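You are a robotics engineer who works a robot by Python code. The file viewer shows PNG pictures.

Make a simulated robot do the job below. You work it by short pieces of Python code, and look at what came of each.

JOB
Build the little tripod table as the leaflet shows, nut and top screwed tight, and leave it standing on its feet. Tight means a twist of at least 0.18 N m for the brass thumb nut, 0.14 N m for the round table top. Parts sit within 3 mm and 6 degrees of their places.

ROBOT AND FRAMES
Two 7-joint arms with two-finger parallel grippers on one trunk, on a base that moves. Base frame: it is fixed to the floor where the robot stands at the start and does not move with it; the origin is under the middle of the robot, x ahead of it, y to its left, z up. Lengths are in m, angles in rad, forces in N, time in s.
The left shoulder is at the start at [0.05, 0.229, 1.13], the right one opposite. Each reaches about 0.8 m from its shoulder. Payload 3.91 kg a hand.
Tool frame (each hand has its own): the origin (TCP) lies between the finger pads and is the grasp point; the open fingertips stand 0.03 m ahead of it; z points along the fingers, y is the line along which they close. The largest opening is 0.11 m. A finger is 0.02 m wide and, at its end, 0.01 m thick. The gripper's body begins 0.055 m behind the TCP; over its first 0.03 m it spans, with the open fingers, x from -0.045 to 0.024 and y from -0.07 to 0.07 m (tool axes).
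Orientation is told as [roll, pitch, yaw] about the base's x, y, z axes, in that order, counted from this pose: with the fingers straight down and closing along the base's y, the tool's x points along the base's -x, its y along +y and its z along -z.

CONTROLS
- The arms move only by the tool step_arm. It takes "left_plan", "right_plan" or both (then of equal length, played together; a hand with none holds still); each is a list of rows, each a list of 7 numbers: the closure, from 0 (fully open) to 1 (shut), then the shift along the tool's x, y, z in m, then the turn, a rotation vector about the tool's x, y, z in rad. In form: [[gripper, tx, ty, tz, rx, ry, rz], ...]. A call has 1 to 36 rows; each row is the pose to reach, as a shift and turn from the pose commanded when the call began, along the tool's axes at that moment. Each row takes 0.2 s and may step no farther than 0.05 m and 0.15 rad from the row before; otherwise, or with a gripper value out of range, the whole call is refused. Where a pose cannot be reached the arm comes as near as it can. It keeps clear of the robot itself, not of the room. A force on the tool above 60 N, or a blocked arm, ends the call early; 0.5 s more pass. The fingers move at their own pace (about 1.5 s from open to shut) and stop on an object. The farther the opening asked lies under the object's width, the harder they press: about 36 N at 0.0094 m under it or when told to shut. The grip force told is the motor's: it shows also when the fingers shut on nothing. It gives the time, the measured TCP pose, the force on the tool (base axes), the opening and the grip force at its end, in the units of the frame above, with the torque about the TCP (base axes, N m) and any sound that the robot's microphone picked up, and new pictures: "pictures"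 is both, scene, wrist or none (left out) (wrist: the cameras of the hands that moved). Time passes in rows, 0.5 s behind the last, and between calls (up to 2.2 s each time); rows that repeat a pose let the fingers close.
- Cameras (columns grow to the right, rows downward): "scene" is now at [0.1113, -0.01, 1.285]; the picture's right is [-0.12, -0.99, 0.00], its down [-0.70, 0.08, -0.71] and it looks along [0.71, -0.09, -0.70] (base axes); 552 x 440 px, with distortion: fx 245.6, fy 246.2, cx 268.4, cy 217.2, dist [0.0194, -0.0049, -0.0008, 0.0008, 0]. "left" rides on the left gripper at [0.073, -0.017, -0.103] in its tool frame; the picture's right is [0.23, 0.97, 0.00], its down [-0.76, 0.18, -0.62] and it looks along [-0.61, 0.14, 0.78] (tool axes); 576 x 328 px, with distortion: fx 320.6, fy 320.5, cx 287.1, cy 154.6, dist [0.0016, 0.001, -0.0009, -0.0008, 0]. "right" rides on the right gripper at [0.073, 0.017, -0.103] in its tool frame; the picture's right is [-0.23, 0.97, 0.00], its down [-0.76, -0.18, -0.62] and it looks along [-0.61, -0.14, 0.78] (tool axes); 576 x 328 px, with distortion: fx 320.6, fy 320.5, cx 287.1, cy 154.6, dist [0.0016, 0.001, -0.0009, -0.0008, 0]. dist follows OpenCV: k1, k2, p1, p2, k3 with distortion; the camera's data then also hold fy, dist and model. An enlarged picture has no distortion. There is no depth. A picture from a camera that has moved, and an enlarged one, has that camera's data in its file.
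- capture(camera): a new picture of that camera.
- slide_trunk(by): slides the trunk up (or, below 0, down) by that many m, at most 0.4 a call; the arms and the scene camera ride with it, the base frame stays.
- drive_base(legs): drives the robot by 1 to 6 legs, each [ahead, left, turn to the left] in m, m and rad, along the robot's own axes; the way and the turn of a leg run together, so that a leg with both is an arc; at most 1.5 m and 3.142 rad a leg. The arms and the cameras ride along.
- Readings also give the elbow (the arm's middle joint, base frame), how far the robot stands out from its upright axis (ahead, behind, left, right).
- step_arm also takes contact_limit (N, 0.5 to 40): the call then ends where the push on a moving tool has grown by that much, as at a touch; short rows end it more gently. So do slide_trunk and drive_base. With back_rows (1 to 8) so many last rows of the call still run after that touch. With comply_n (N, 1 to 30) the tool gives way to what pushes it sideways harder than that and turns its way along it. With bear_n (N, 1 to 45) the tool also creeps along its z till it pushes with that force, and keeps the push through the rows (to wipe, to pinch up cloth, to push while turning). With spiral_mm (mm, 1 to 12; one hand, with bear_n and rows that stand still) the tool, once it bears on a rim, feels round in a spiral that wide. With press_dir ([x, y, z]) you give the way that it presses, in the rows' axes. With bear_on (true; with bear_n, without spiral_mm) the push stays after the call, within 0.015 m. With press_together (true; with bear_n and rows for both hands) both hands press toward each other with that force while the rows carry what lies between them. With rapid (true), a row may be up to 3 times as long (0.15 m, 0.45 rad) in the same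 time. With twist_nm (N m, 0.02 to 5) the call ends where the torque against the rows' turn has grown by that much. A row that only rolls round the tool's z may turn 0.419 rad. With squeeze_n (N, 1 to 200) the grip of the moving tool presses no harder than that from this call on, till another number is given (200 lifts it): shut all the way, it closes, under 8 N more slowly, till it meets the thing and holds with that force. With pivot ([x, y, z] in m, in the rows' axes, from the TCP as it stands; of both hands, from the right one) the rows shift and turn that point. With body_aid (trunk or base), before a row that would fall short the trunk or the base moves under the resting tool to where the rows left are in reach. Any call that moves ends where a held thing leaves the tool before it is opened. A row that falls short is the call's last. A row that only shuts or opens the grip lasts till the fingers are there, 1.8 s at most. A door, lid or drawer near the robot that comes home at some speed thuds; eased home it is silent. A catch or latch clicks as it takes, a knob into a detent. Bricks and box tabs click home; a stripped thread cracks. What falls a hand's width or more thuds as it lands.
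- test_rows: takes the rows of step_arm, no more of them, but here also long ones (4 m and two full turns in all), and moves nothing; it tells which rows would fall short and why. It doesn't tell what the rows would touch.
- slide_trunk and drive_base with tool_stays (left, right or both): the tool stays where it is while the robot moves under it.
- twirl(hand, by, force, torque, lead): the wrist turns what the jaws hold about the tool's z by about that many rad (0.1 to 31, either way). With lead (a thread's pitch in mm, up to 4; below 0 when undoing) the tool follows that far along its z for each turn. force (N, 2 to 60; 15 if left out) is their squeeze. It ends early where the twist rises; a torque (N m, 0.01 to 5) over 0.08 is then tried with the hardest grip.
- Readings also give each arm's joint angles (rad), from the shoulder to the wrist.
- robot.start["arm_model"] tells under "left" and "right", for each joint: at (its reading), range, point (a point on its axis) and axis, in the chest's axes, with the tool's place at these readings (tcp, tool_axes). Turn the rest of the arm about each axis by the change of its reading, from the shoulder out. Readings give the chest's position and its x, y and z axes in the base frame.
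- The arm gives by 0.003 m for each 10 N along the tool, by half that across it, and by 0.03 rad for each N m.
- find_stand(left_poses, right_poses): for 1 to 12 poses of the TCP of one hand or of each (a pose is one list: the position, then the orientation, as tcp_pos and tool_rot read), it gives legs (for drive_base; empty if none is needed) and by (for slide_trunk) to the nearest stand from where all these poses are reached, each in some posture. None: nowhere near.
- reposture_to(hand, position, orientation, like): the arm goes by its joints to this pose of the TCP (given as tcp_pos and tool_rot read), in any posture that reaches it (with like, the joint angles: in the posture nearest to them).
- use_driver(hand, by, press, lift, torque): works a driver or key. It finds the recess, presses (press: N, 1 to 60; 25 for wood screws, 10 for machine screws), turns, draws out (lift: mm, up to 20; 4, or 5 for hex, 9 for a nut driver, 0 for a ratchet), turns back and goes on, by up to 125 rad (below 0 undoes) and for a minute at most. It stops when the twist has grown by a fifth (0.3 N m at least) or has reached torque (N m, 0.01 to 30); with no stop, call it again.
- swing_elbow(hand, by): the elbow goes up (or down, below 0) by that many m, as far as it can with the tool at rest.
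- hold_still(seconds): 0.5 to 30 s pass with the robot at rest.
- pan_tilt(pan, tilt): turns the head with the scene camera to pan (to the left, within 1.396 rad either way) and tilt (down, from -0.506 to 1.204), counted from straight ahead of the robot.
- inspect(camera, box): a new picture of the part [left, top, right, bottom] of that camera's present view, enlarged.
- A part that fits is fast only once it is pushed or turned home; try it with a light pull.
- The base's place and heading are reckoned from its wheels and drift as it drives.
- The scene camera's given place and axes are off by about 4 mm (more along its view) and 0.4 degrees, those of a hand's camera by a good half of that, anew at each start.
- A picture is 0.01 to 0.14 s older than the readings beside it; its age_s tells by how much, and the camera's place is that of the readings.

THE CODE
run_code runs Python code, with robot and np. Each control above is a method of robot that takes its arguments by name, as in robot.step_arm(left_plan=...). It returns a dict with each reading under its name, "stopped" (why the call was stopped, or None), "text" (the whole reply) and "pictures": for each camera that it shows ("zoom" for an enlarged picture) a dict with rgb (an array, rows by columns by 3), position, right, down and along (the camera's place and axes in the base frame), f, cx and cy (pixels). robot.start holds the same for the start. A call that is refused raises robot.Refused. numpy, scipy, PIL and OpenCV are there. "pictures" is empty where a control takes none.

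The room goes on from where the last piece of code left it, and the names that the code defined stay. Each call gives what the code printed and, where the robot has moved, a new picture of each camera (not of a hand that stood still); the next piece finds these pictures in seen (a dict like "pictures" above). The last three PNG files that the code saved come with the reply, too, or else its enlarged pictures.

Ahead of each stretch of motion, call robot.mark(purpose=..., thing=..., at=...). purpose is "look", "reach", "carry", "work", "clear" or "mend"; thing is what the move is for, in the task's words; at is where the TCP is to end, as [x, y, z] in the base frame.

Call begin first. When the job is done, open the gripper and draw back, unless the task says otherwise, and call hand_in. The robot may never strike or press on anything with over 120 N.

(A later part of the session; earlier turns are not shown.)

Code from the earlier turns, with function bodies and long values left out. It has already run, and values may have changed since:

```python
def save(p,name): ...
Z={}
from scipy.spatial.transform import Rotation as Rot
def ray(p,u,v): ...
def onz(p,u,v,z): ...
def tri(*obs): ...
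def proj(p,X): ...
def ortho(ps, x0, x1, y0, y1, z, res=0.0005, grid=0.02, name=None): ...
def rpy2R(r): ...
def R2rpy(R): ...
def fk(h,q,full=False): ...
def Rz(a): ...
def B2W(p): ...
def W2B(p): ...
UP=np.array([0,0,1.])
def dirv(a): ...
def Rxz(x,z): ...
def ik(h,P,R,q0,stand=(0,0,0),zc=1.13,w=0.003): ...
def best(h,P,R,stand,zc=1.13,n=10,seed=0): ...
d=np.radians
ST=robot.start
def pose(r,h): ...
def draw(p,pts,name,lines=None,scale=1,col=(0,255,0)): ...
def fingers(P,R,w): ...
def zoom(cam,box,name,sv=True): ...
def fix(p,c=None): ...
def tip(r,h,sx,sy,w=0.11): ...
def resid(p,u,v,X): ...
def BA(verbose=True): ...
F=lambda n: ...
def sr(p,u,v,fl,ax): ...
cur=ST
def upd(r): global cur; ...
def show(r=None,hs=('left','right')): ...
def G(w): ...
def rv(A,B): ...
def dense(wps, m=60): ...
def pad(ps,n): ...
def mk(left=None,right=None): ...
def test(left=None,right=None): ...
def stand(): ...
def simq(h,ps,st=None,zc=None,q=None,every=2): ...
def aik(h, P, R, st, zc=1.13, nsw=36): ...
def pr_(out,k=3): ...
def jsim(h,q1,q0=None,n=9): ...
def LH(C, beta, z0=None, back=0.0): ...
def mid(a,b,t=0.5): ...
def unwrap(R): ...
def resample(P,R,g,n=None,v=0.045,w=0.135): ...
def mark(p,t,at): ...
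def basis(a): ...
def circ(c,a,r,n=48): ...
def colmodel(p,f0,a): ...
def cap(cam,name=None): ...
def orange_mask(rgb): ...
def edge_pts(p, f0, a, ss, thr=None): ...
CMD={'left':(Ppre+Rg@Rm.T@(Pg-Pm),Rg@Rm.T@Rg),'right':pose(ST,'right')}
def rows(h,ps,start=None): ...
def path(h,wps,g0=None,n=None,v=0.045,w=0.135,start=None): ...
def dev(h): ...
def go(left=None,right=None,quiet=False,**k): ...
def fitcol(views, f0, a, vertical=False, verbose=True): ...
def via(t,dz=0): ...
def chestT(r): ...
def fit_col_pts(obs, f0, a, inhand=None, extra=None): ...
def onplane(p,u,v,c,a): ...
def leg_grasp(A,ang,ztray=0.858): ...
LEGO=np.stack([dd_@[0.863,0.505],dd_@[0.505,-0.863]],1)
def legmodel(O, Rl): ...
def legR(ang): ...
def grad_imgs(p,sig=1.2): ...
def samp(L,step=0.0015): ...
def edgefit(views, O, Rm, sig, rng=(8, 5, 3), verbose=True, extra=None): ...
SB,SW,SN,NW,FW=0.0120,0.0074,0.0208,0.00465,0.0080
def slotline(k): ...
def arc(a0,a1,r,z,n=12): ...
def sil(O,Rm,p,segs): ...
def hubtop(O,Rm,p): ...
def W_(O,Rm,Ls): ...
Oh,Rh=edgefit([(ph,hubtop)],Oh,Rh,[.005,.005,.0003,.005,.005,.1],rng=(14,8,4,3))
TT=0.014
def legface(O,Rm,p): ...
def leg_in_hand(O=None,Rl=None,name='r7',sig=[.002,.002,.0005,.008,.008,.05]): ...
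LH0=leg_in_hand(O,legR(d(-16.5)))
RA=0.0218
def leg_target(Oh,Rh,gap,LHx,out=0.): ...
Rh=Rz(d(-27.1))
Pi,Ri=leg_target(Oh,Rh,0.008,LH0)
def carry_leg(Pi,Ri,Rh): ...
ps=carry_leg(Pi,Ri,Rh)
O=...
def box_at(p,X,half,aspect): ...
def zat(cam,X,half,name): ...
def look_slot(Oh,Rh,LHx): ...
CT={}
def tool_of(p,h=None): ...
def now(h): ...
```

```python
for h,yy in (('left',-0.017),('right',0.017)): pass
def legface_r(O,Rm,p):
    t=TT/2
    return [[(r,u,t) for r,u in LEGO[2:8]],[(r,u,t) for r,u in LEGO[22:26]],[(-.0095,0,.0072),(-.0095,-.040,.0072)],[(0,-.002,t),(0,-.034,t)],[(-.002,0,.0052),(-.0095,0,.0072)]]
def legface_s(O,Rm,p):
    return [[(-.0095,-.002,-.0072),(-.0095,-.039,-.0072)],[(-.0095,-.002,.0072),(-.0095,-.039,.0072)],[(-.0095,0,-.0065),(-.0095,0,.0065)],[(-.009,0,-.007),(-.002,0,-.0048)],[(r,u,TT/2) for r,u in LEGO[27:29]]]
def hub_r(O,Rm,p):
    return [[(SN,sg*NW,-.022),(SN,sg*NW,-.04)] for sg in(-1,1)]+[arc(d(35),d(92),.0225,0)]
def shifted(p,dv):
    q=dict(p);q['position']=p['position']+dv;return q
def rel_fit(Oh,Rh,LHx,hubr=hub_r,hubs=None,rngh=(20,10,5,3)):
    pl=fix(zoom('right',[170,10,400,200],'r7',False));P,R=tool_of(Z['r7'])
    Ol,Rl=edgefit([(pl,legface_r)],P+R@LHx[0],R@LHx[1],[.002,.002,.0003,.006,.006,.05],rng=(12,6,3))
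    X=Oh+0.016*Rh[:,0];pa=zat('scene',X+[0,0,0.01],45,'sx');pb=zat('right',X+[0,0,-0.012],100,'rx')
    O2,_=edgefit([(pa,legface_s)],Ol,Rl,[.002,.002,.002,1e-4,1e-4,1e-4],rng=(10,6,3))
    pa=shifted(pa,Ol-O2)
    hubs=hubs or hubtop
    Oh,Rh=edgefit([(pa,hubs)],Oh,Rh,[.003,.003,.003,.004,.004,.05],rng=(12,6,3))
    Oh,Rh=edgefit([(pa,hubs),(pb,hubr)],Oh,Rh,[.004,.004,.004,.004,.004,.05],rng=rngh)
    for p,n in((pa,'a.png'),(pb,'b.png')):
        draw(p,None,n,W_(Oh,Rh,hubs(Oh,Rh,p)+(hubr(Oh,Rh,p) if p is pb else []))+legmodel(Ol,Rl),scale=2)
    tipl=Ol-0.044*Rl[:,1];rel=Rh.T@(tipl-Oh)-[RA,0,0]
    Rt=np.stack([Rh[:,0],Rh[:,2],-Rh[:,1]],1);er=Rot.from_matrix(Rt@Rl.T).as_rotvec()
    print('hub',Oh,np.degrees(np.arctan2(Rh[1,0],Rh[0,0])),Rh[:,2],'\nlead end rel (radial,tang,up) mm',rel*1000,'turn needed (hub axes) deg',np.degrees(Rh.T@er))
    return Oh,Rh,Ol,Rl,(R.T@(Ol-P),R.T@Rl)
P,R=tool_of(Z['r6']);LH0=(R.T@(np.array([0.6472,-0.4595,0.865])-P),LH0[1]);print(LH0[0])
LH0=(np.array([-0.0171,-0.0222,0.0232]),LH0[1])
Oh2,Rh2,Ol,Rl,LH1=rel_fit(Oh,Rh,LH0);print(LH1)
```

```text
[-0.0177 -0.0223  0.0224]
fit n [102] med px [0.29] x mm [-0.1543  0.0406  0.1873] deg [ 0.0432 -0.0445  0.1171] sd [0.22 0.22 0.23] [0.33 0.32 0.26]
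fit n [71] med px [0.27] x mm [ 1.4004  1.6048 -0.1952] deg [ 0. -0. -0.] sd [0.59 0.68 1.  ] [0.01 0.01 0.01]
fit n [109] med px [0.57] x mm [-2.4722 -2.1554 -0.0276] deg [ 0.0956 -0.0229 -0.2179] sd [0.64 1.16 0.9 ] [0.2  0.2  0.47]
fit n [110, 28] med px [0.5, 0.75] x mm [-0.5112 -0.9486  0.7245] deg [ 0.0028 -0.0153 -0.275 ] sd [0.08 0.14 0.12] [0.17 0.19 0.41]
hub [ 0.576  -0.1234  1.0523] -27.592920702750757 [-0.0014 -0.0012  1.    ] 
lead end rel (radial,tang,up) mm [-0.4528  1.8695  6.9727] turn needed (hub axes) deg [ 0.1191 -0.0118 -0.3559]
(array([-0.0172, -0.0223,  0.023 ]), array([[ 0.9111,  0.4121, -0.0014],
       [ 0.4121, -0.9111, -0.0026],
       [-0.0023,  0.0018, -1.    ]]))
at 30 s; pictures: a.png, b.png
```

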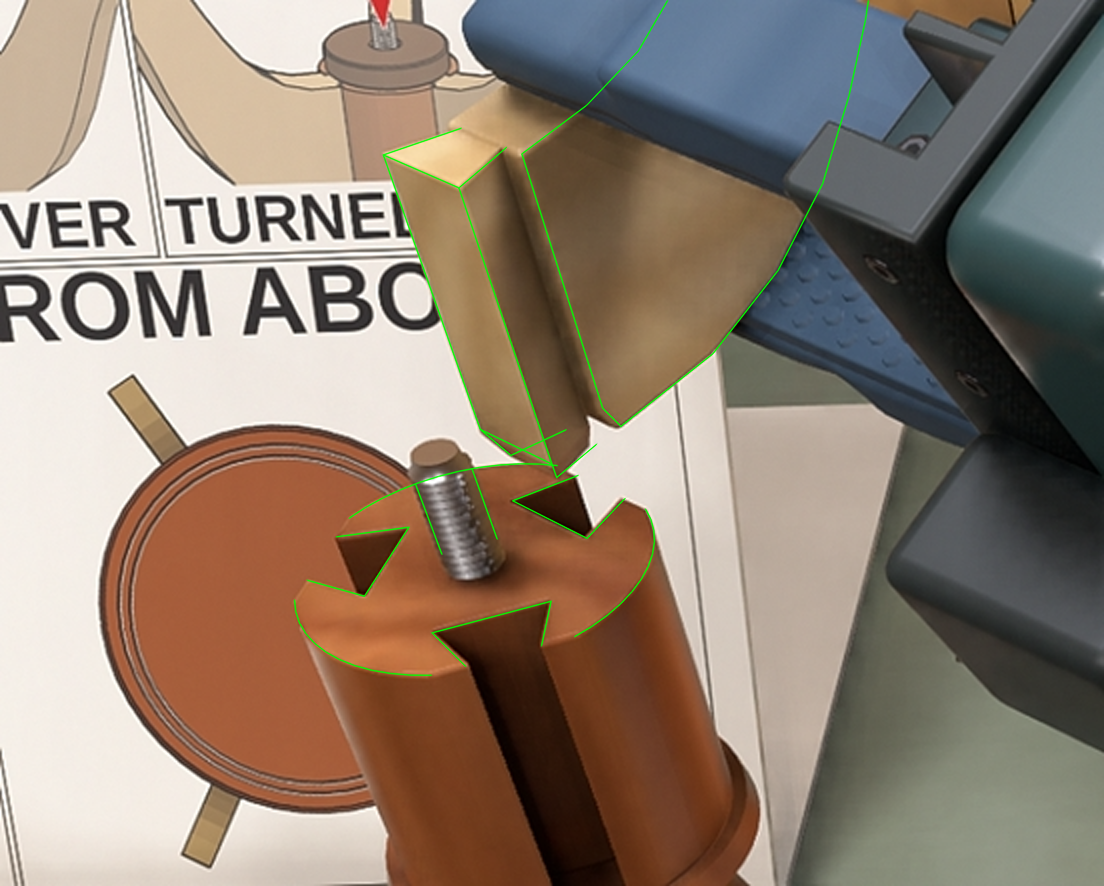

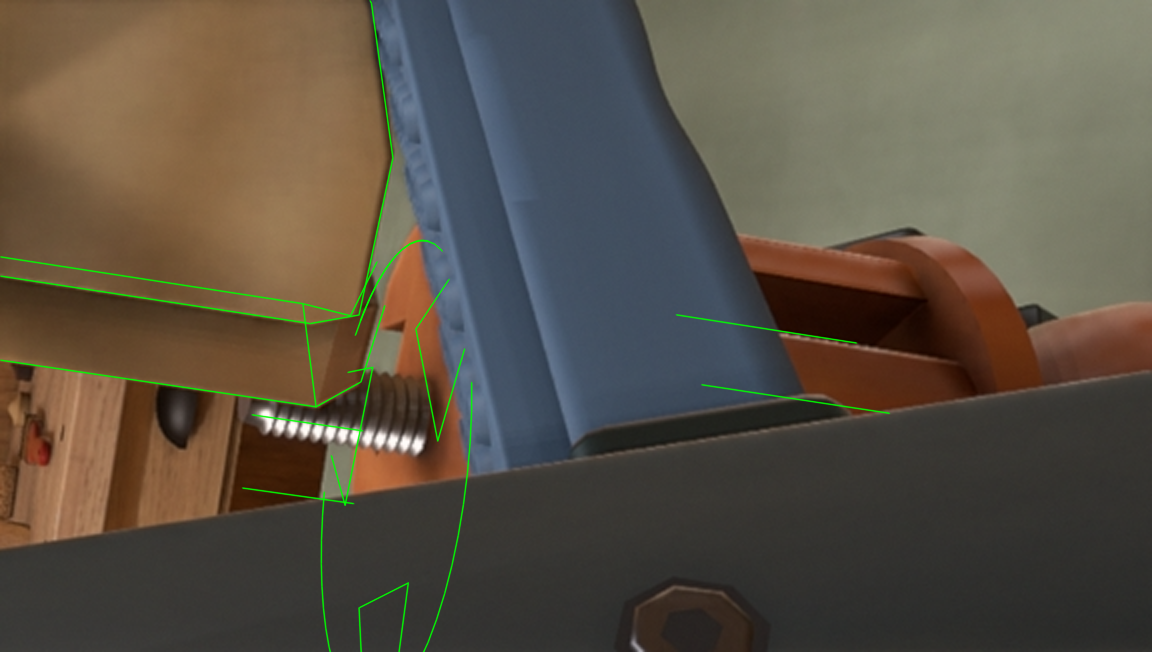

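```python
def rel_fit(Oh,Rh,LHx,hubr=hub_r,hubs=None,stud_r=None,tilt=.004):
    pl=fix(zoom('right',[170,10,400,200],'r7',False));P,R=tool_of(Z['r7'])
    Ol,Rl=edgefit([(pl,legface_r)],P+R@LHx[0],R@LHx[1],[.002,.002,.0003,.006,.006,.05],rng=(12,6,3))
    X=Oh+0.016*Rh[:,0];pa=zat('scene',X+[0,0,0.01],45,'sx');pb=fix(zoom('right',[270,115,470,229],'rx',False))
    O2,_=edgefit([(pa,legface_s)],Ol,Rl,[.002,.002,.002,1e-4,1e-4,1e-4],rng=(10,6,3))
    hubs=hubs or hubtop
    Os,Rh=edgefit([(pa,hubs)],Oh,Rh,[.003,.003,.0003,tilt,tilt,.05],rng=(14,7,3))
    pa=shifted(pa,Ol-O2);Oh=Os+Ol-O2
    if stud_r is not None:
        Oh,e=tri((pa,*proj(pa,Oh)[0]),(pb,*proj(pb,Oh+stud_r)[0]) if len(stud_r)==3 else (pb,*stud_r));print('tri',Oh,e)
        Oh,Rh=edgefit([(pa,hubs),(pb,hubr)],Oh,Rh,[.002,.002,.002,tilt,tilt,.05],rng=(8,5,3))
    for p,n in((pa,'a.png'),(pb,'b.png')):
        draw(p,None,n,W_(Oh,Rh,hubs(Oh,Rh,p)+(hubr(Oh,Rh,p) if p is pb else []))+legmodel(Ol,Rl),scale=2)
    tipl=Ol-0.044*Rl[:,1];rel=Rh.T@(tipl-Oh)-[RA,0,0]
    Rt=np.stack([Rh[:,0],Rh[:,2],-Rh[:,1]],1);er=Rot.from_matrix(Rt@Rl.T).as_rotvec()
    print('hub',Oh,np.degrees(np.arctan2(Rh[1,0],Rh[0,0])),Rh[:,2],'\nlead end rel (radial,tang,up) mm',rel*1000,'turn needed (hub axes) deg',np.degrees(Rh.T@er))
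    return dict(Oh=Oh,Rh=Rh,Os=Os,Ol=Ol,Rl=Rl,LH=(R.T@(Ol-P),R.T@Rl),rel=rel,er=er,pa=pa,pb=pb)
old=fix(Z['rx']);o_,d_=ray(old,209,207.5);pbn=fix(zoom('right',[270,115,470,229],'rx',False));uv=proj(pbn,o_+0.2*d_)[0];print(uv)
M=rel_fit(Oh,Rh,LH1,stud_r=tuple(uv))
```

```text
[209.  204.5]
fit n [102] med px [0.28] x mm [0.126  0.0198 0.1489] deg [ 0.0316 -0.0505 -0.0207] sd [0.22 0.22 0.23] [0.33 0.32 0.26]
fit n [71] med px [0.26] x mm [ 1.3355  1.5372 -0.4021] deg [ 0. -0. -0.] sd [0.59 0.68 1.  ] [0.01 0.01 0.01]
fit n [109] med px [0.59] x mm [ 0.0105 -0.0508  0.1007] deg [ 0.1499 -0.046  -0.0247] sd [0.22 0.38 0.29] [0.19 0.2  0.45]
tri [ 0.5808 -0.1203  1.049 ] [0.0005, 0.0005]
fit n [110, 32] med px [0.56, 1.05] x mm [ 0.0033 -0.1117 -0.5272] deg [ 0.2494 -0.0403  0.5316] sd [0.09 0.16 0.12] [0.18 0.19 0.41]
hub [ 0.5808 -0.1204  1.0485] -26.59336947863041 [-0.0045 -0.0055  1.    ] 
lead end rel (radial,tang,up) mm [-3.2131 -3.3793 10.8183] turn needed (hub axes) deg [ 0.3884 -0.0808  0.6944]
at 30 s; pictures: a.png, b.png
```

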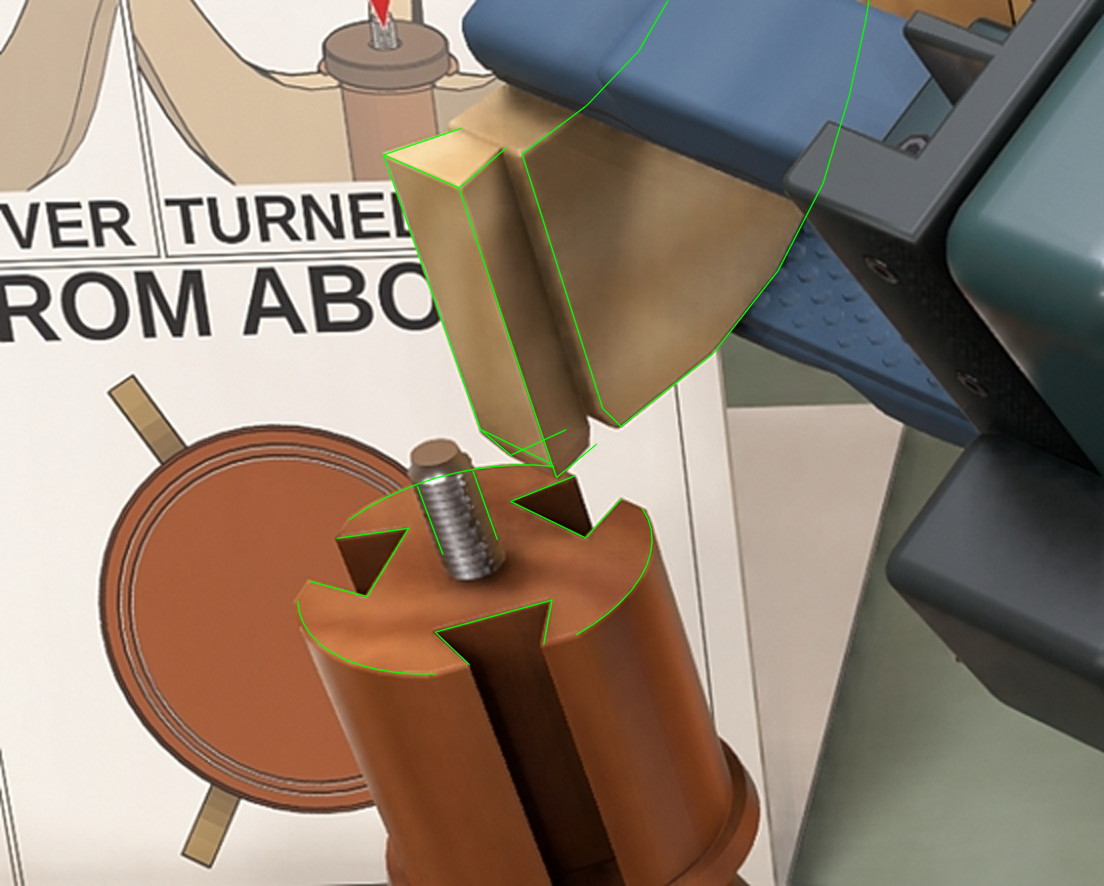

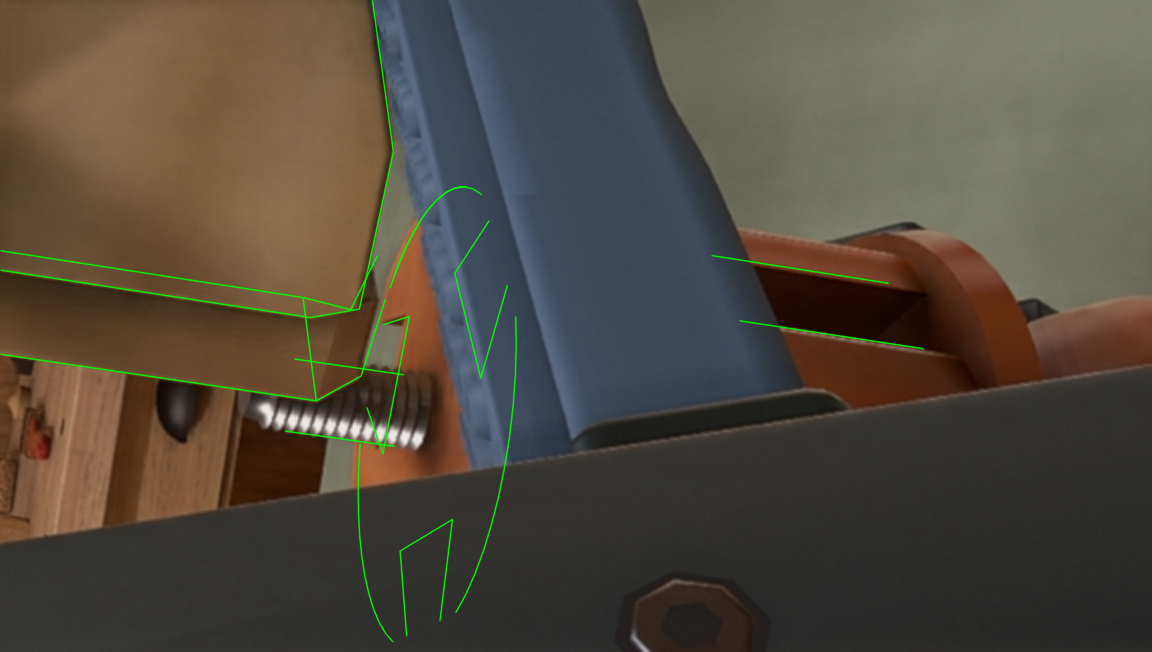

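```python
def corr_pose(M,gap,k=0.6):
    P,R=CMD['right'];tipl=P+R@(M['LH'][0]-0.044*M['LH'][1][:,1]);dR=Rot.from_rotvec(k*M['er']).as_matrix()
    dv=M['Rh']@(np.array([0,0,gap])-M['rel'])
    return tipl+dv+dR@(P-tipl),dR@R
Pn,Rn=corr_pose(M,0.003)
r=go(right=path('right',[(Pn,Rn,1)],n=3))
M=rel_fit(Oh,Rh,M['LH'],stud_r=np.array([0.0015,0.0015,-0.002]))
```

```text
t 31.1 stopped: None
right [ 0.6143 -0.1639  1.0834] [-1.573  0.428  2.678] F [-0.6, -0.6, 0.4] T [-0.04, 0.01, 0.03] w 0.0413 g 36.2 
   q [1.166, 0.553, -1.316, 2.094, -0.012, -0.637, -0.761] el [0.5531, -0.6277, 1.03]
right joints allow a turn about the tool's z of: [2.967, -3.84] | trunk travel left (down, up): [-0.353, 0.15] | robot x, y, heading: [0.1641, -0.3422, 0.248] | stands out: [0.513, 0.295, 0.559, 0.439] | chest position: [0.1669, -0.3399, 1.1331]
dev right [-0.723  -0.546   0.7774] [-0.0042  0.0018  0.0015]
fit n [100] med px [0.3] x mm [0.1163 0.0364 0.1062] deg [ 0.041  -0.0528 -0.0068] sd [0.23 0.22 0.23] [0.33 0.32 0.26]
fit n [70] med px [0.29] x mm [-0.3253  0.2477 -0.4458] deg [ 0. -0. -0.] sd [0.63 0.74 1.05] [0.01 0.01 0.01]
fit n [103] med px [0.52] x mm [-0.0392  0.0355  0.1057] deg [ 0.1272 -0.0811 -0.1595] sd [0.22 0.38 0.29] [0.19 0.2  0.44]
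tri [ 0.5819 -0.1213  1.0498] [0.0002, 0.0002]
fit n [102, 13] med px [0.56, 0.89] x mm [-0.3904 -0.7242  0.8495] deg [ 0.1428 -0.084  -0.0111] sd [0.11 0.18 0.15] [0.18 0.2  0.42]
hub [ 0.5812 -0.1218  1.0507] -27.270974190863026 [-0.0047 -0.0029  1.    ] 
lead end rel (radial,tang,up) mm [2.7039 1.7068 0.6877] turn needed (hub axes) deg [ 0.247  -0.1157 -0.3849]
at 31 s; pictures: scene, right, a.png, b.png
```

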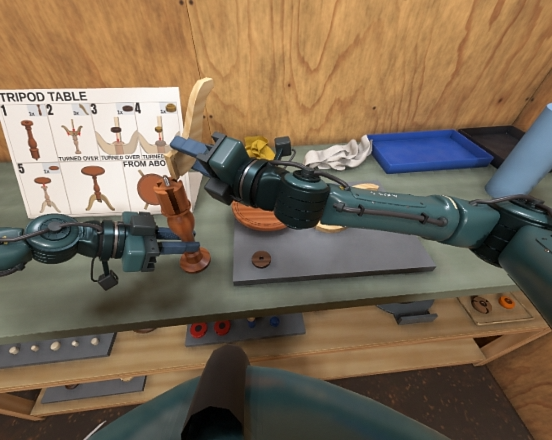

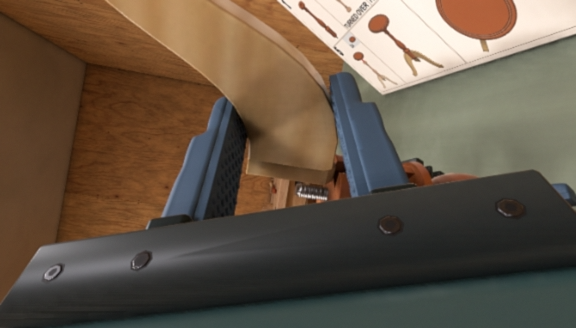

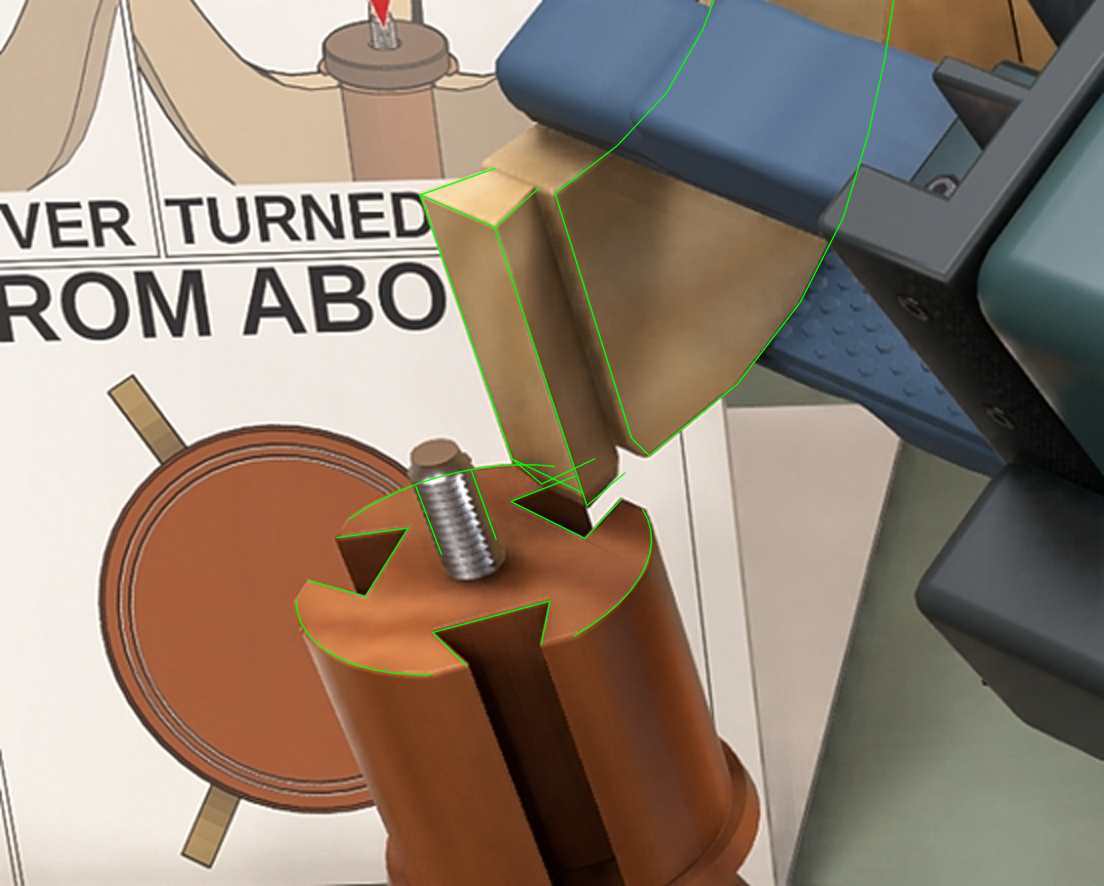

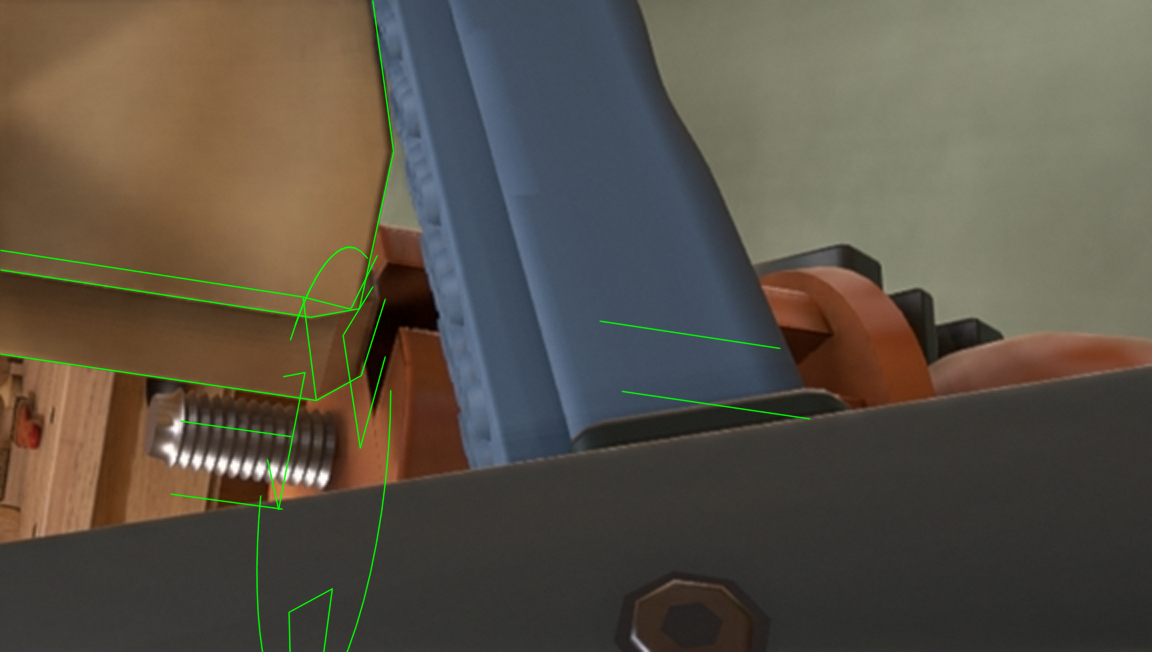

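```python
def hub_r2(O,Rm,p):
    return [[(SN,sg*NW,-.0005),(SN,sg*NW,-.004)] for sg in(-1,1)]+[arc(d(-55),d(-24),.0225,0)]+[[(SN,NW,-.036),(SN,NW,-.043)]]+sil(O,Rm,p,[((.001,.0037),(.013,.0037))])
M=rel_fit(Oh,Rh,M['LH'],hubr=hub_r2,stud_r=(164.5,225))
```

```text
fit n [101] med px [0.27] x mm [0.0651 0.0152 0.0733] deg [ 0.0376 -0.0685 -0.0407] sd [0.23 0.22 0.23] [0.33 0.32 0.26]
fit n [70] med px [0.26] x mm [-0.3713  0.2216 -0.5029] deg [ 0. -0. -0.] sd [0.63 0.74 1.04] [0.01 0.01 0.01]
fit n [102] med px [0.51] x mm [-0.0441  0.0434  0.099 ] deg [ 0.1186 -0.0821 -0.1458] sd [0.22 0.38 0.29] [0.19 0.2  0.45]
tri [ 0.5834 -0.1203  1.0492] [0.0003, 0.0003]
fit n [103, 33] med px [0.75, 0.62] x mm [ 0.0663  0.0312 -0.3153] deg [ 0.0128 -0.0525 -0.1399] sd [0.08 0.1  0.08] [0.17 0.18 0.39]
hub [ 0.5835 -0.1203  1.0489] -27.385915878852675 [-0.0031 -0.001   1.    ] 
lead end rel (radial,tang,up) mm [ 1.4131 -0.6088  2.4693] turn needed (hub axes) deg [ 0.0711 -0.1254 -0.4315]
at 31 s; pictures: a.png, b.png
```

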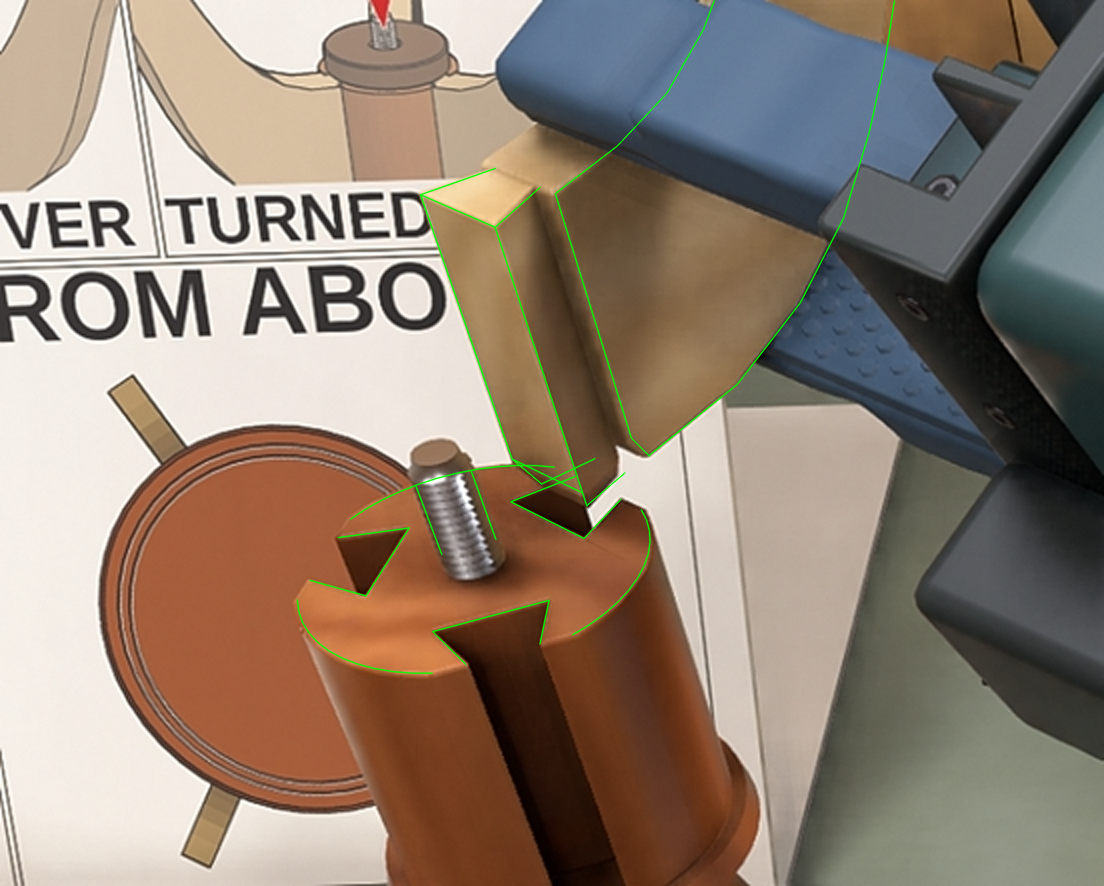

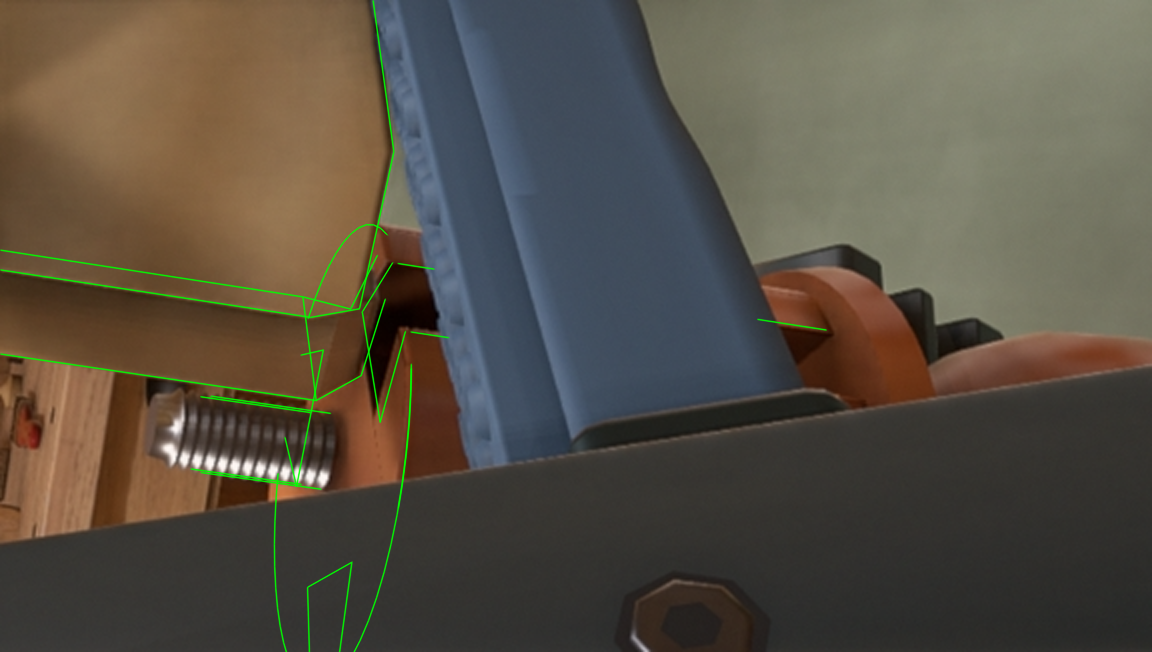

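```python
Pn,Rn=corr_pose(M,0.0012)
mark('work','first leg',Pn-[0,0,0.045])
ps=[(Pn,Rn,1)]+[(Pn-[0,0,z],Rn,1) for z in [0.002,0.005,0.008,0.012,0.017,0.022,0.027,0.032,0.037,0.041,0.044,0.047,0.049]]
r=go(right=ps,contact_limit=10);print(Pn,cur['left_wrist_force'],cur['left_ft_torque'])
zoom('scene',[135,140,225,212],'a');
```

```text
t 34.1 stopped: None
right [ 0.6135 -0.1631  1.0363] [-1.583  0.432  2.664] F [0.4, -1.9, 4.1] T [0.13, 0.14, 0.04] w 0.0413 g 35.8 
   q [1.007, 0.536, -1.306, 2.053, -0.194, -0.581, -0.742] el [0.5365, -0.6292, 0.987]
right joints allow a turn about the tool's z of: [2.967, -3.665] | trunk travel left (down, up): [-0.353, 0.15] | robot x, y, heading: [0.1641, -0.3422, 0.248] | stands out: [0.513, 0.295, 0.559, 0.434] | chest position: [0.1681, -0.3403, 1.1324]
dev right [-0.3638 -0.8831  3.9334] [ 0.002  -0.0044 -0.0038]
[ 0.6139 -0.1622  1.0814] [0.6, 0.9, -1.5] [-0.05, 0.03, 0.0]
at 34 s; pictures: scene, right, a.png
```

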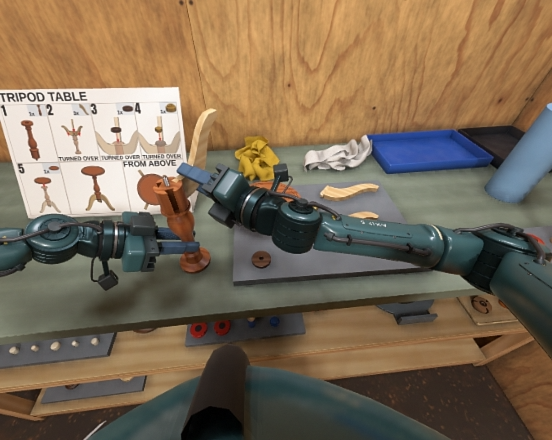

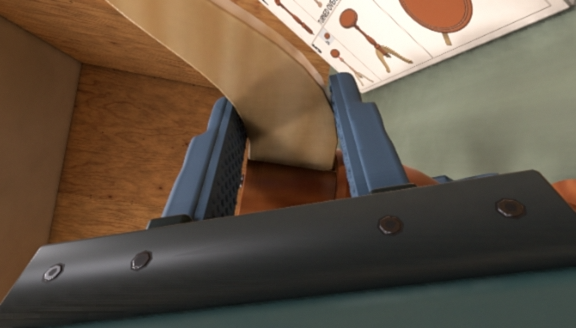

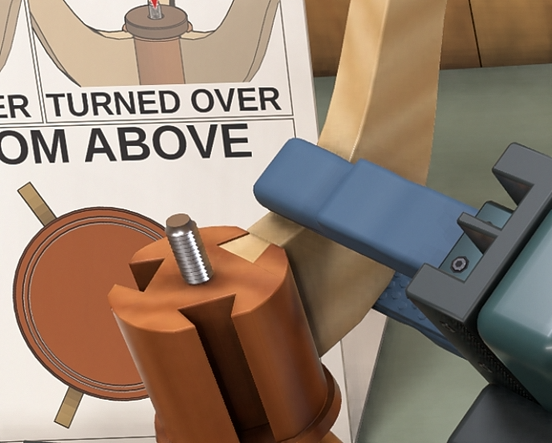

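```python
P,R=CMD['right']
r=go(right=[(P-[0,0,z],R,1) for z in [0.0015,0.003,0.004,0.004]],contact_limit=10)
zoom('scene',[145,165,205,213],'a');
```

```text
t 35.1 stopped: None
right [ 0.6141 -0.1632  1.0348] [-1.594  0.427  2.66 ] F [-0.1, -2.5, 11.3] T [0.32, 0.21, 0.03] w 0.0413 g 35.7 
   q [0.988, 0.534, -1.295, 2.049, -0.213, -0.572, -0.735] el [0.5361, -0.6277, 0.9859]
right joints allow a turn about the tool's z of: [3.142, -3.665] | trunk travel left (down, up): [-0.353, 0.15] | robot x, y, heading: [0.1641, -0.3422, 0.248] | stands out: [0.512, 0.295, 0.559, 0.434] | chest position: [0.1678, -0.3405, 1.1324]
dev right [ 0.2362 -0.9831  6.4334] [ 0.0132 -0.0045 -0.0033]
at 35 s; pictures: scene, a.png
```

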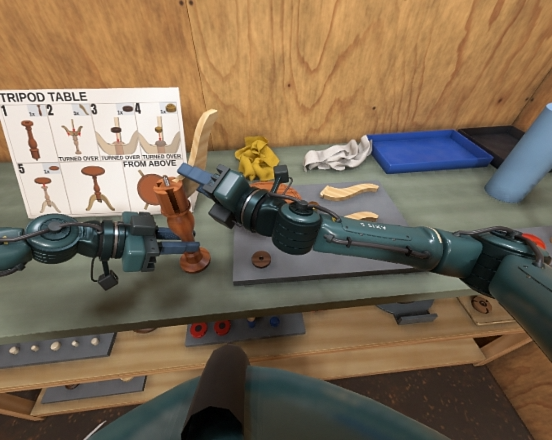

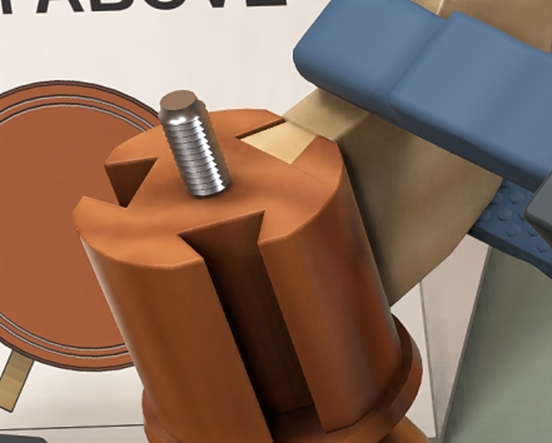

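```python
def release_leg(name,up=0.006):
    P,R=CMD['right'];P=P+[0,0,up];g=G(0.056)
    Pb=P-0.05*R[:,2]+0.012*R[:,0]
    mark('clear',name,Pb)
    return go(right=[(P,R,1),(P,R,g),(P-0.008*R[:,2],R,g),(P-0.028*R[:,2]+0.004*R[:,0],R,g),(Pb,R,g)])
r=release_leg('first leg')
def legtop(O,Rm,p):
    t=TT/2
    return [[(r,u,t) for r,u in LEGO[0:7]],[(r,u,t) for r,u in LEGO[24:29]],[(-.0095,0,.0072),(-.0095,-.040,.0072)],[(-.002,0,.0052),(-.0095,0,.0072)]]
O2,Rl2=edgefit([(F('r5_mid'),legtop),(F('s5_legs'),legtop)],np.array([0.729,-0.4025,0.865]),legR(d(-30.5)),[.003,.003,.0005,1e-4,1e-4,.05],rng=(8,5,3))
ang2=np.arctan2(Rl2[1,1],Rl2[0,1]);print(O2,np.degrees(ang2))
draw(F('s5_legs'),None,'b.png',legmodel(O2,Rl2));
P2,R2=leg_grasp(O2,ang2)
def to_leg(P2,R2,hover=0.05):
    P,R=CMD['right'];w_=rv(R,R2);Rt=lambda t:R@Rot.from_rotvec(t*w_).as_matrix();g=G(0.058)
    Ph=P2+[0,0,hover]
    return path('right',[(P+0.3*(Ph-P)*[1,1,0]-0.025*R[:,2],Rt(.25),g),(P+0.8*(Ph-P)*[1,1,0.7],Rt(.85),g),(Ph,R2,g)])
def swing(h,C,angs,gs,dz=None,start=None):
    P,R=start or CMD[h];dz=np.zeros(len(angs)) if dz is None else dz
    return [(C+Rz(a)@(P-C)+[0,0,z],Rz(a)@R,g) for a,g,z in zip(angs,gs,dz)]
def ease(total,step=0.135):
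    n=int(np.ceil(abs(total)/step+1.35));sp=np.ones(n);sp[0]=.5;sp[-1]=.35;sp[-2]=.8;return np.cumsum(sp)/sp.sum()*total
pr=to_leg(P2,R2)
P,R=CMD['left'];CL=P+R@np.array([-0.0015,0,0.013]);print(CL)
a=ease(d(75));pl=swing('left',CL,np.r_[0,0,a],[G(0.05)]*(len(a)+2))
test(pl,pr);simq('right',pr,every=4);simq('left',pl,every=3);
```

```text
t 36.8 stopped: None
right [ 0.6012 -0.2112  1.0396] [-1.572  0.43   2.669] F [-0.5, 0.1, -0.2] T [0.03, -0.02, 0.0] w 0.0564 g 0.1 
   q [0.976, 0.709, -1.283, 2.211, -0.173, -0.572, -0.731] el [0.517, -0.679, 0.9967]
right joints allow a turn about the tool's z of: [3.491, -3.665] | trunk travel left (down, up): [-0.353, 0.15] | robot x, y, heading: [0.1641, -0.3422, 0.248] | stands out: [0.493, 0.295, 0.559, 0.481] | chest position: [0.1682, -0.34, 1.1323]
dev right [0.2029 0.5855 0.6073] [-0.006   0.002  -0.0034]
fit n [104, 104] med px [0.48, 0.49] x mm [-0.4926 -0.4191 -0.5114] deg [ 0.0003  0.0001 -0.3736] sd [0.17 0.09 0.18] [0.01 0.01 0.14]
[ 0.7289 -0.4019  0.8645] -30.87362320863685
[ 0.5829 -0.1213  0.9117]
18 rows: every row is in reach
0 [ 0.98  0.74 -1.28  2.25 -0.13 -0.62 -0.72] err 0.0000 margin 0.27 [ 0.26 -0.42 -0.13]
4 [ 1.14  0.89 -1.23  2.4   0.38 -1.04 -0.62] err 0.0000 margin 0.11 [ 0.24 -0.46 -0.08]
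8 [ 1.27  0.82 -1.16  2.28  0.82 -1.4  -0.49] err 0.0000 margin 0.24 [ 0.27 -0.44 -0.06]
12 [ 1.32  0.72 -1.14  2.    1.14 -1.65 -0.38] err 0.0000 margin 0.36 [ 0.29 -0.42 -0.05]
16 [ 1.28  0.7  -1.15  1.65  1.34 -1.79 -0.36] err 0.0000 margin 0.22 [ 0.29 -0.41 -0.06]
17 [ 1.27  0.7  -1.15  1.61  1.35 -1.8  -0.37] err 0.0000 margin 0.21 [ 0.29 -0.41 -0.07]
0 [ 1.6   1.05 -2.02  1.97 -0.68  0.28  1.97] err 0.0000 margin 0.54 [ 0.22  0.49 -0.  ]
3 [ 1.84  0.99 -2.33  2.09 -0.63 -0.04  2.07] err 0.0000 margin 0.23 [0.23 0.48 0.03]
6 [ 1.97  0.8  -2.53  2.27 -0.27 -0.63  2.04] err 0.0000 margin 0.03 [0.26 0.44 0.07]
9 [ 1.88  0.62 -2.43  2.34  0.04 -1.15  2.11] err 0.0000 margin 0.14 [0.3  0.4  0.06]
12 [ 1.77  0.44 -2.26  2.29  0.33 -1.55  2.23] err 0.0000 margin 0.22 [0.33 0.35 0.05]
13 [ 1.76  0.42 -2.24  2.28  0.37 -1.59  2.24] err 0.0000 margin 0.24 [0.34 0.34 0.04]
at 37 s; pictures: scene, right, b.png
```

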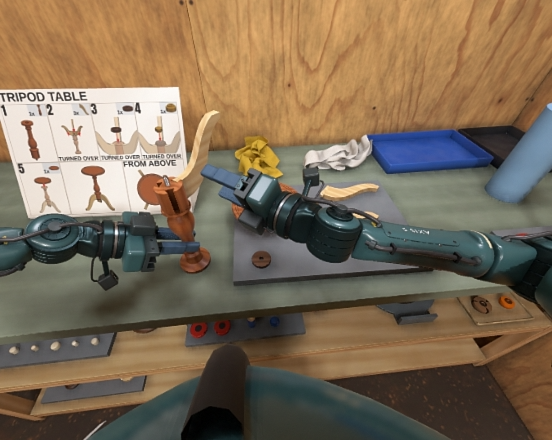

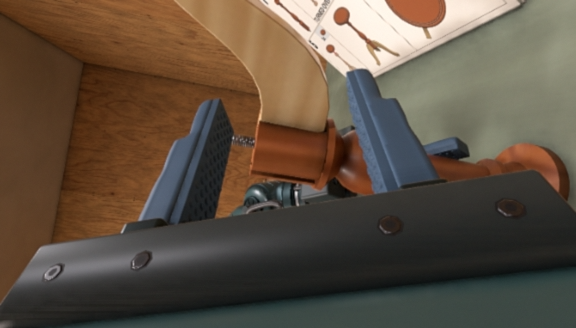

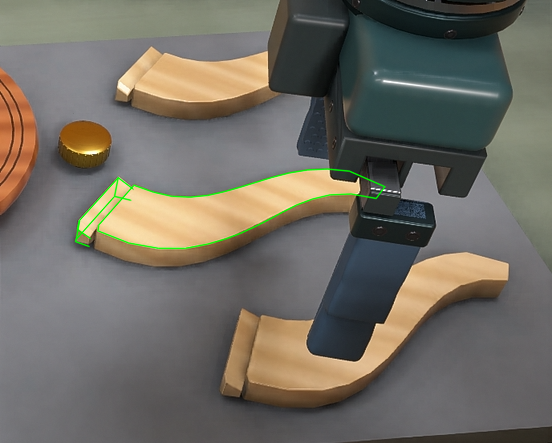

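```python
def hand_pts(P,R,w,h='right'):
    yc=0.017 if h=='right' else -0.017
    L=[(sx*.01,sy*(w/2+k),z) for sx in(-1,1) for sy in(-1,1) for k,z in((0,.03),(.01,.03),(.015,.005),(.018,-.05))]
    L+=[(sx*.024,sy*.07,z) for sx in(-1,1) for sy in(-1,1) for z in(-.055,-.1)]+[(-.045,sy*.03,z) for sy in(-1,1) for z in(-.055,-.11)]
    L+=[(x,yc+sy*.016,z) for sy in(-1,1) for x,z in((.062,-.112),(.084,-.094),(.103,-.118),(.08,-.135))]
    L+=[(.047*np.cos(t),.047*np.sin(t),z) for t in np.arange(8)*np.pi/4 for z in(-.135,-.19,-.23)]
    return P+np.array(L)@R.T
print([round(hand_pts(P,R,0.058)[:,2].min(),3) for P,R,g in pr])
def regrip_swing(total,w=0.058):
    a=ease(total);b=0.012*np.minimum(1,3*np.sin(np.pi*np.abs(a/total)).clip(0))
    pl=swing('left',CL,np.r_[0,0,a],[G(w)]*(len(a)+2))
    return [(P-bb*R[:,2],R,g) for (P,R,g),bb in zip(pl,np.r_[0,0,b])]
pl=regrip_swing(d(75));test(pl,pr)
mark('reach','second leg',P2)
r=go(pl,pr)
pa=fix(zoom('right',[200,0,420,200],'r8',False));Pt,Rt_=tool_of(Z['r8'])
Of,Rf=edgefit([(pa,legtop)],O2,Rl2,[.003,.003,.0003,1e-4,1e-4,.05],rng=(12,6,3));draw(pa,None,'a.png',legmodel(Of,Rf))
print(Of,np.degrees(np.arctan2(Rf[1,1],Rf[0,1])),Pt)
```

```text
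[np.float64(0.967), np.float64(0.971), np.float64(0.977), np.float64(0.983), np.float64(0.99), np.float64(0.989), np.float64(0.986), np.float64(0.982), np.float64(0.977), np.float64(0.972), np.float64(0.966), np.float64(0.96), np.float64(0.954), np.float64(0.948), np.float64(0.942), np.float64(0.929), np.float64(0.916), np.float64(0.91)]
18 rows: every row is in reach
t 40.8 stopped: None
left [ 0.5707 -0.1255  0.9144] [ 0.    -1.049  0.329] F [0.5, -0.1, -0.4] T [0.01, 0.02, 0.0] w 0.0584 g 0.2 
   q [1.6, 0.517, -2.086, 2.278, 0.286, -1.637, 2.072] el [0.3949, 0.096, 1.1298]
right [ 0.7032 -0.4177  0.9395] [ 0.003 -0.002  1.459] F [-0.2, 0.4, 0.6] T [0.05, 0.0, 0.0] w 0.0575 g 0.1 
   q [1.286, 0.702, -1.171, 1.609, 1.361, -1.784, -0.368] el [0.5527, -0.6707, 1.0716]
left joints allow a turn about the tool's z of: [5.585, -2.443] | right joints allow a turn about the tool's z of: [3.316, -2.618] | trunk travel left (down, up): [-0.353, 0.15] | robot x, y, heading: [0.1641, -0.3422, 0.248] | stands out: [0.562, 0.295, 0.435, 0.487] | chest position: [0.1669, -0.3409, 1.132]
dev left [-0.8644 -0.2889 -2.4   ] [-0.0007  0.0051 -0.0043]
dev right [-1.0698  0.2024 -0.5   ] [ 0.0023  0.0028 -0.0006]
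fit n [104] med px [0.26] x mm [ 0.5379 -2.1246  0.3145] deg [-0.     -0.     -0.1568] sd [0.19 0.13 0.26] [0.01 0.01 0.18]
[ 0.7268 -0.4012  0.8648] -31.03043107900771 [ 0.703  -0.4162  0.9376]
at 41 s; pictures: scene, right, left, a.png
```

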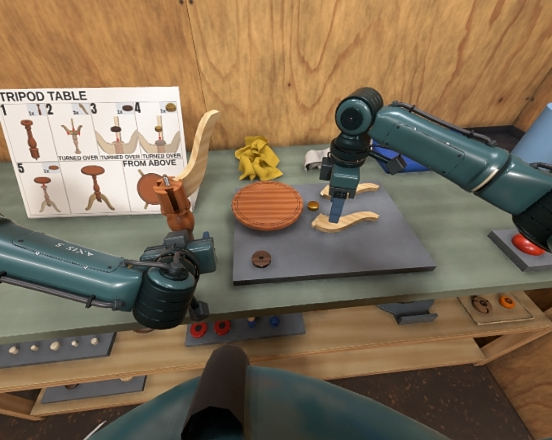

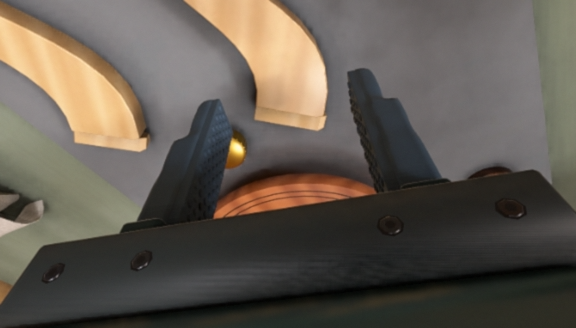

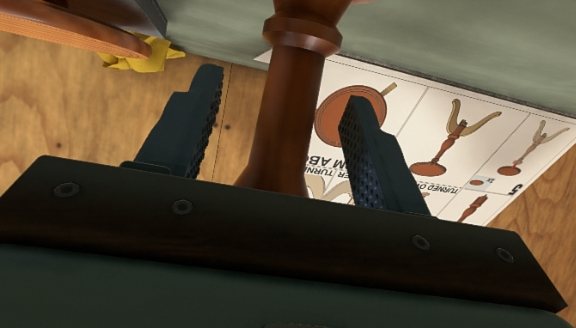

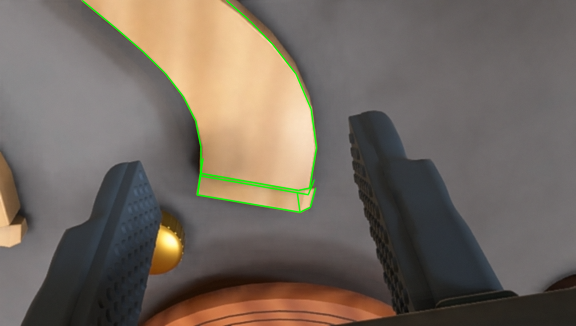

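```python
def leg_pick_pose(Of,Rf,Pt):
    ang=np.arctan2(Rf[1,1],Rf[0,1]);_,R=leg_grasp(Of,ang)
    P=CMD['right'][0]+(Of-R@np.array([-0.0174,-0.0224,0]))-Pt;P[2]=0.890;return P,R
P2,R2=leg_pick_pose(Of,Rf,Pt);print(P2)
pr=path('right',[(P2+[0,0,0.02],R2,G(0.056)),(P2,R2,G(0.056))],n=4)+[(P2,R2,1.),(P2,R2,1.)]
P,R=CMD['left'];P=P+[0,0,0.001];pl=[(P,R,G(0.04)),(P,R,G(0.032)),(P,R,G(0.03)),(P,R,G(0.03)),(P,R,1.),(P,R,1.)]
mark('reach','second leg',P2)
r=go(pl,pr)
def turn_col(total):
    a=ease(total);n=len(a);dz=np.full(n,0.004);dz[-1]=0.002
    return swing('left',CL,np.r_[0,a,total],[1.]*(n+2),np.r_[0.004,dz,0.0005])
pl=turn_col(d(-103));test(left=pl)
```

```text
[ 0.7039 -0.4177  0.89  ]
t 42.9 stopped: None
left [ 0.5705 -0.125   0.9169] [-0.002 -1.049  0.33 ] F [0.2, 0.4, -0.7] T [0.02, 0.02, 0.03] w 0.024 g 35.7 
   q [1.604, 0.518, -2.082, 2.279, 0.288, -1.637, 2.07] el [0.3949, 0.096, 1.1298]
right [ 0.7053 -0.4196  0.8896] [ 0.002 -0.005  1.461] F [0.2, -0.5, 0.1] T [-0.02, -0.01, 0.0] w 0.0411 g 35.8 
   q [1.199, 0.702, -1.204, 1.597, 1.293, -1.693, -0.386] el [0.5443, -0.675, 1.0463]
left joints allow a turn about the tool's z of: [5.585, -2.443] | right joints allow a turn about the tool's z of: [3.491, -2.618] | trunk travel left (down, up): [-0.353, 0.15] | robot x, y, heading: [0.1641, -0.3422, 0.248] | stands out: [0.562, 0.295, 0.436, 0.486] | chest position: [0.1669, -0.341, 1.132]
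dev left [-1.0644  0.2111 -0.9   ] [-0.0016  0.0047 -0.005 ]
dev right [ 1.4351 -1.933  -0.4   ] [0.0052 0.0014 0.0042]
17 rows: every row is in reach
at 43 s; pictures: scene, right, left
```

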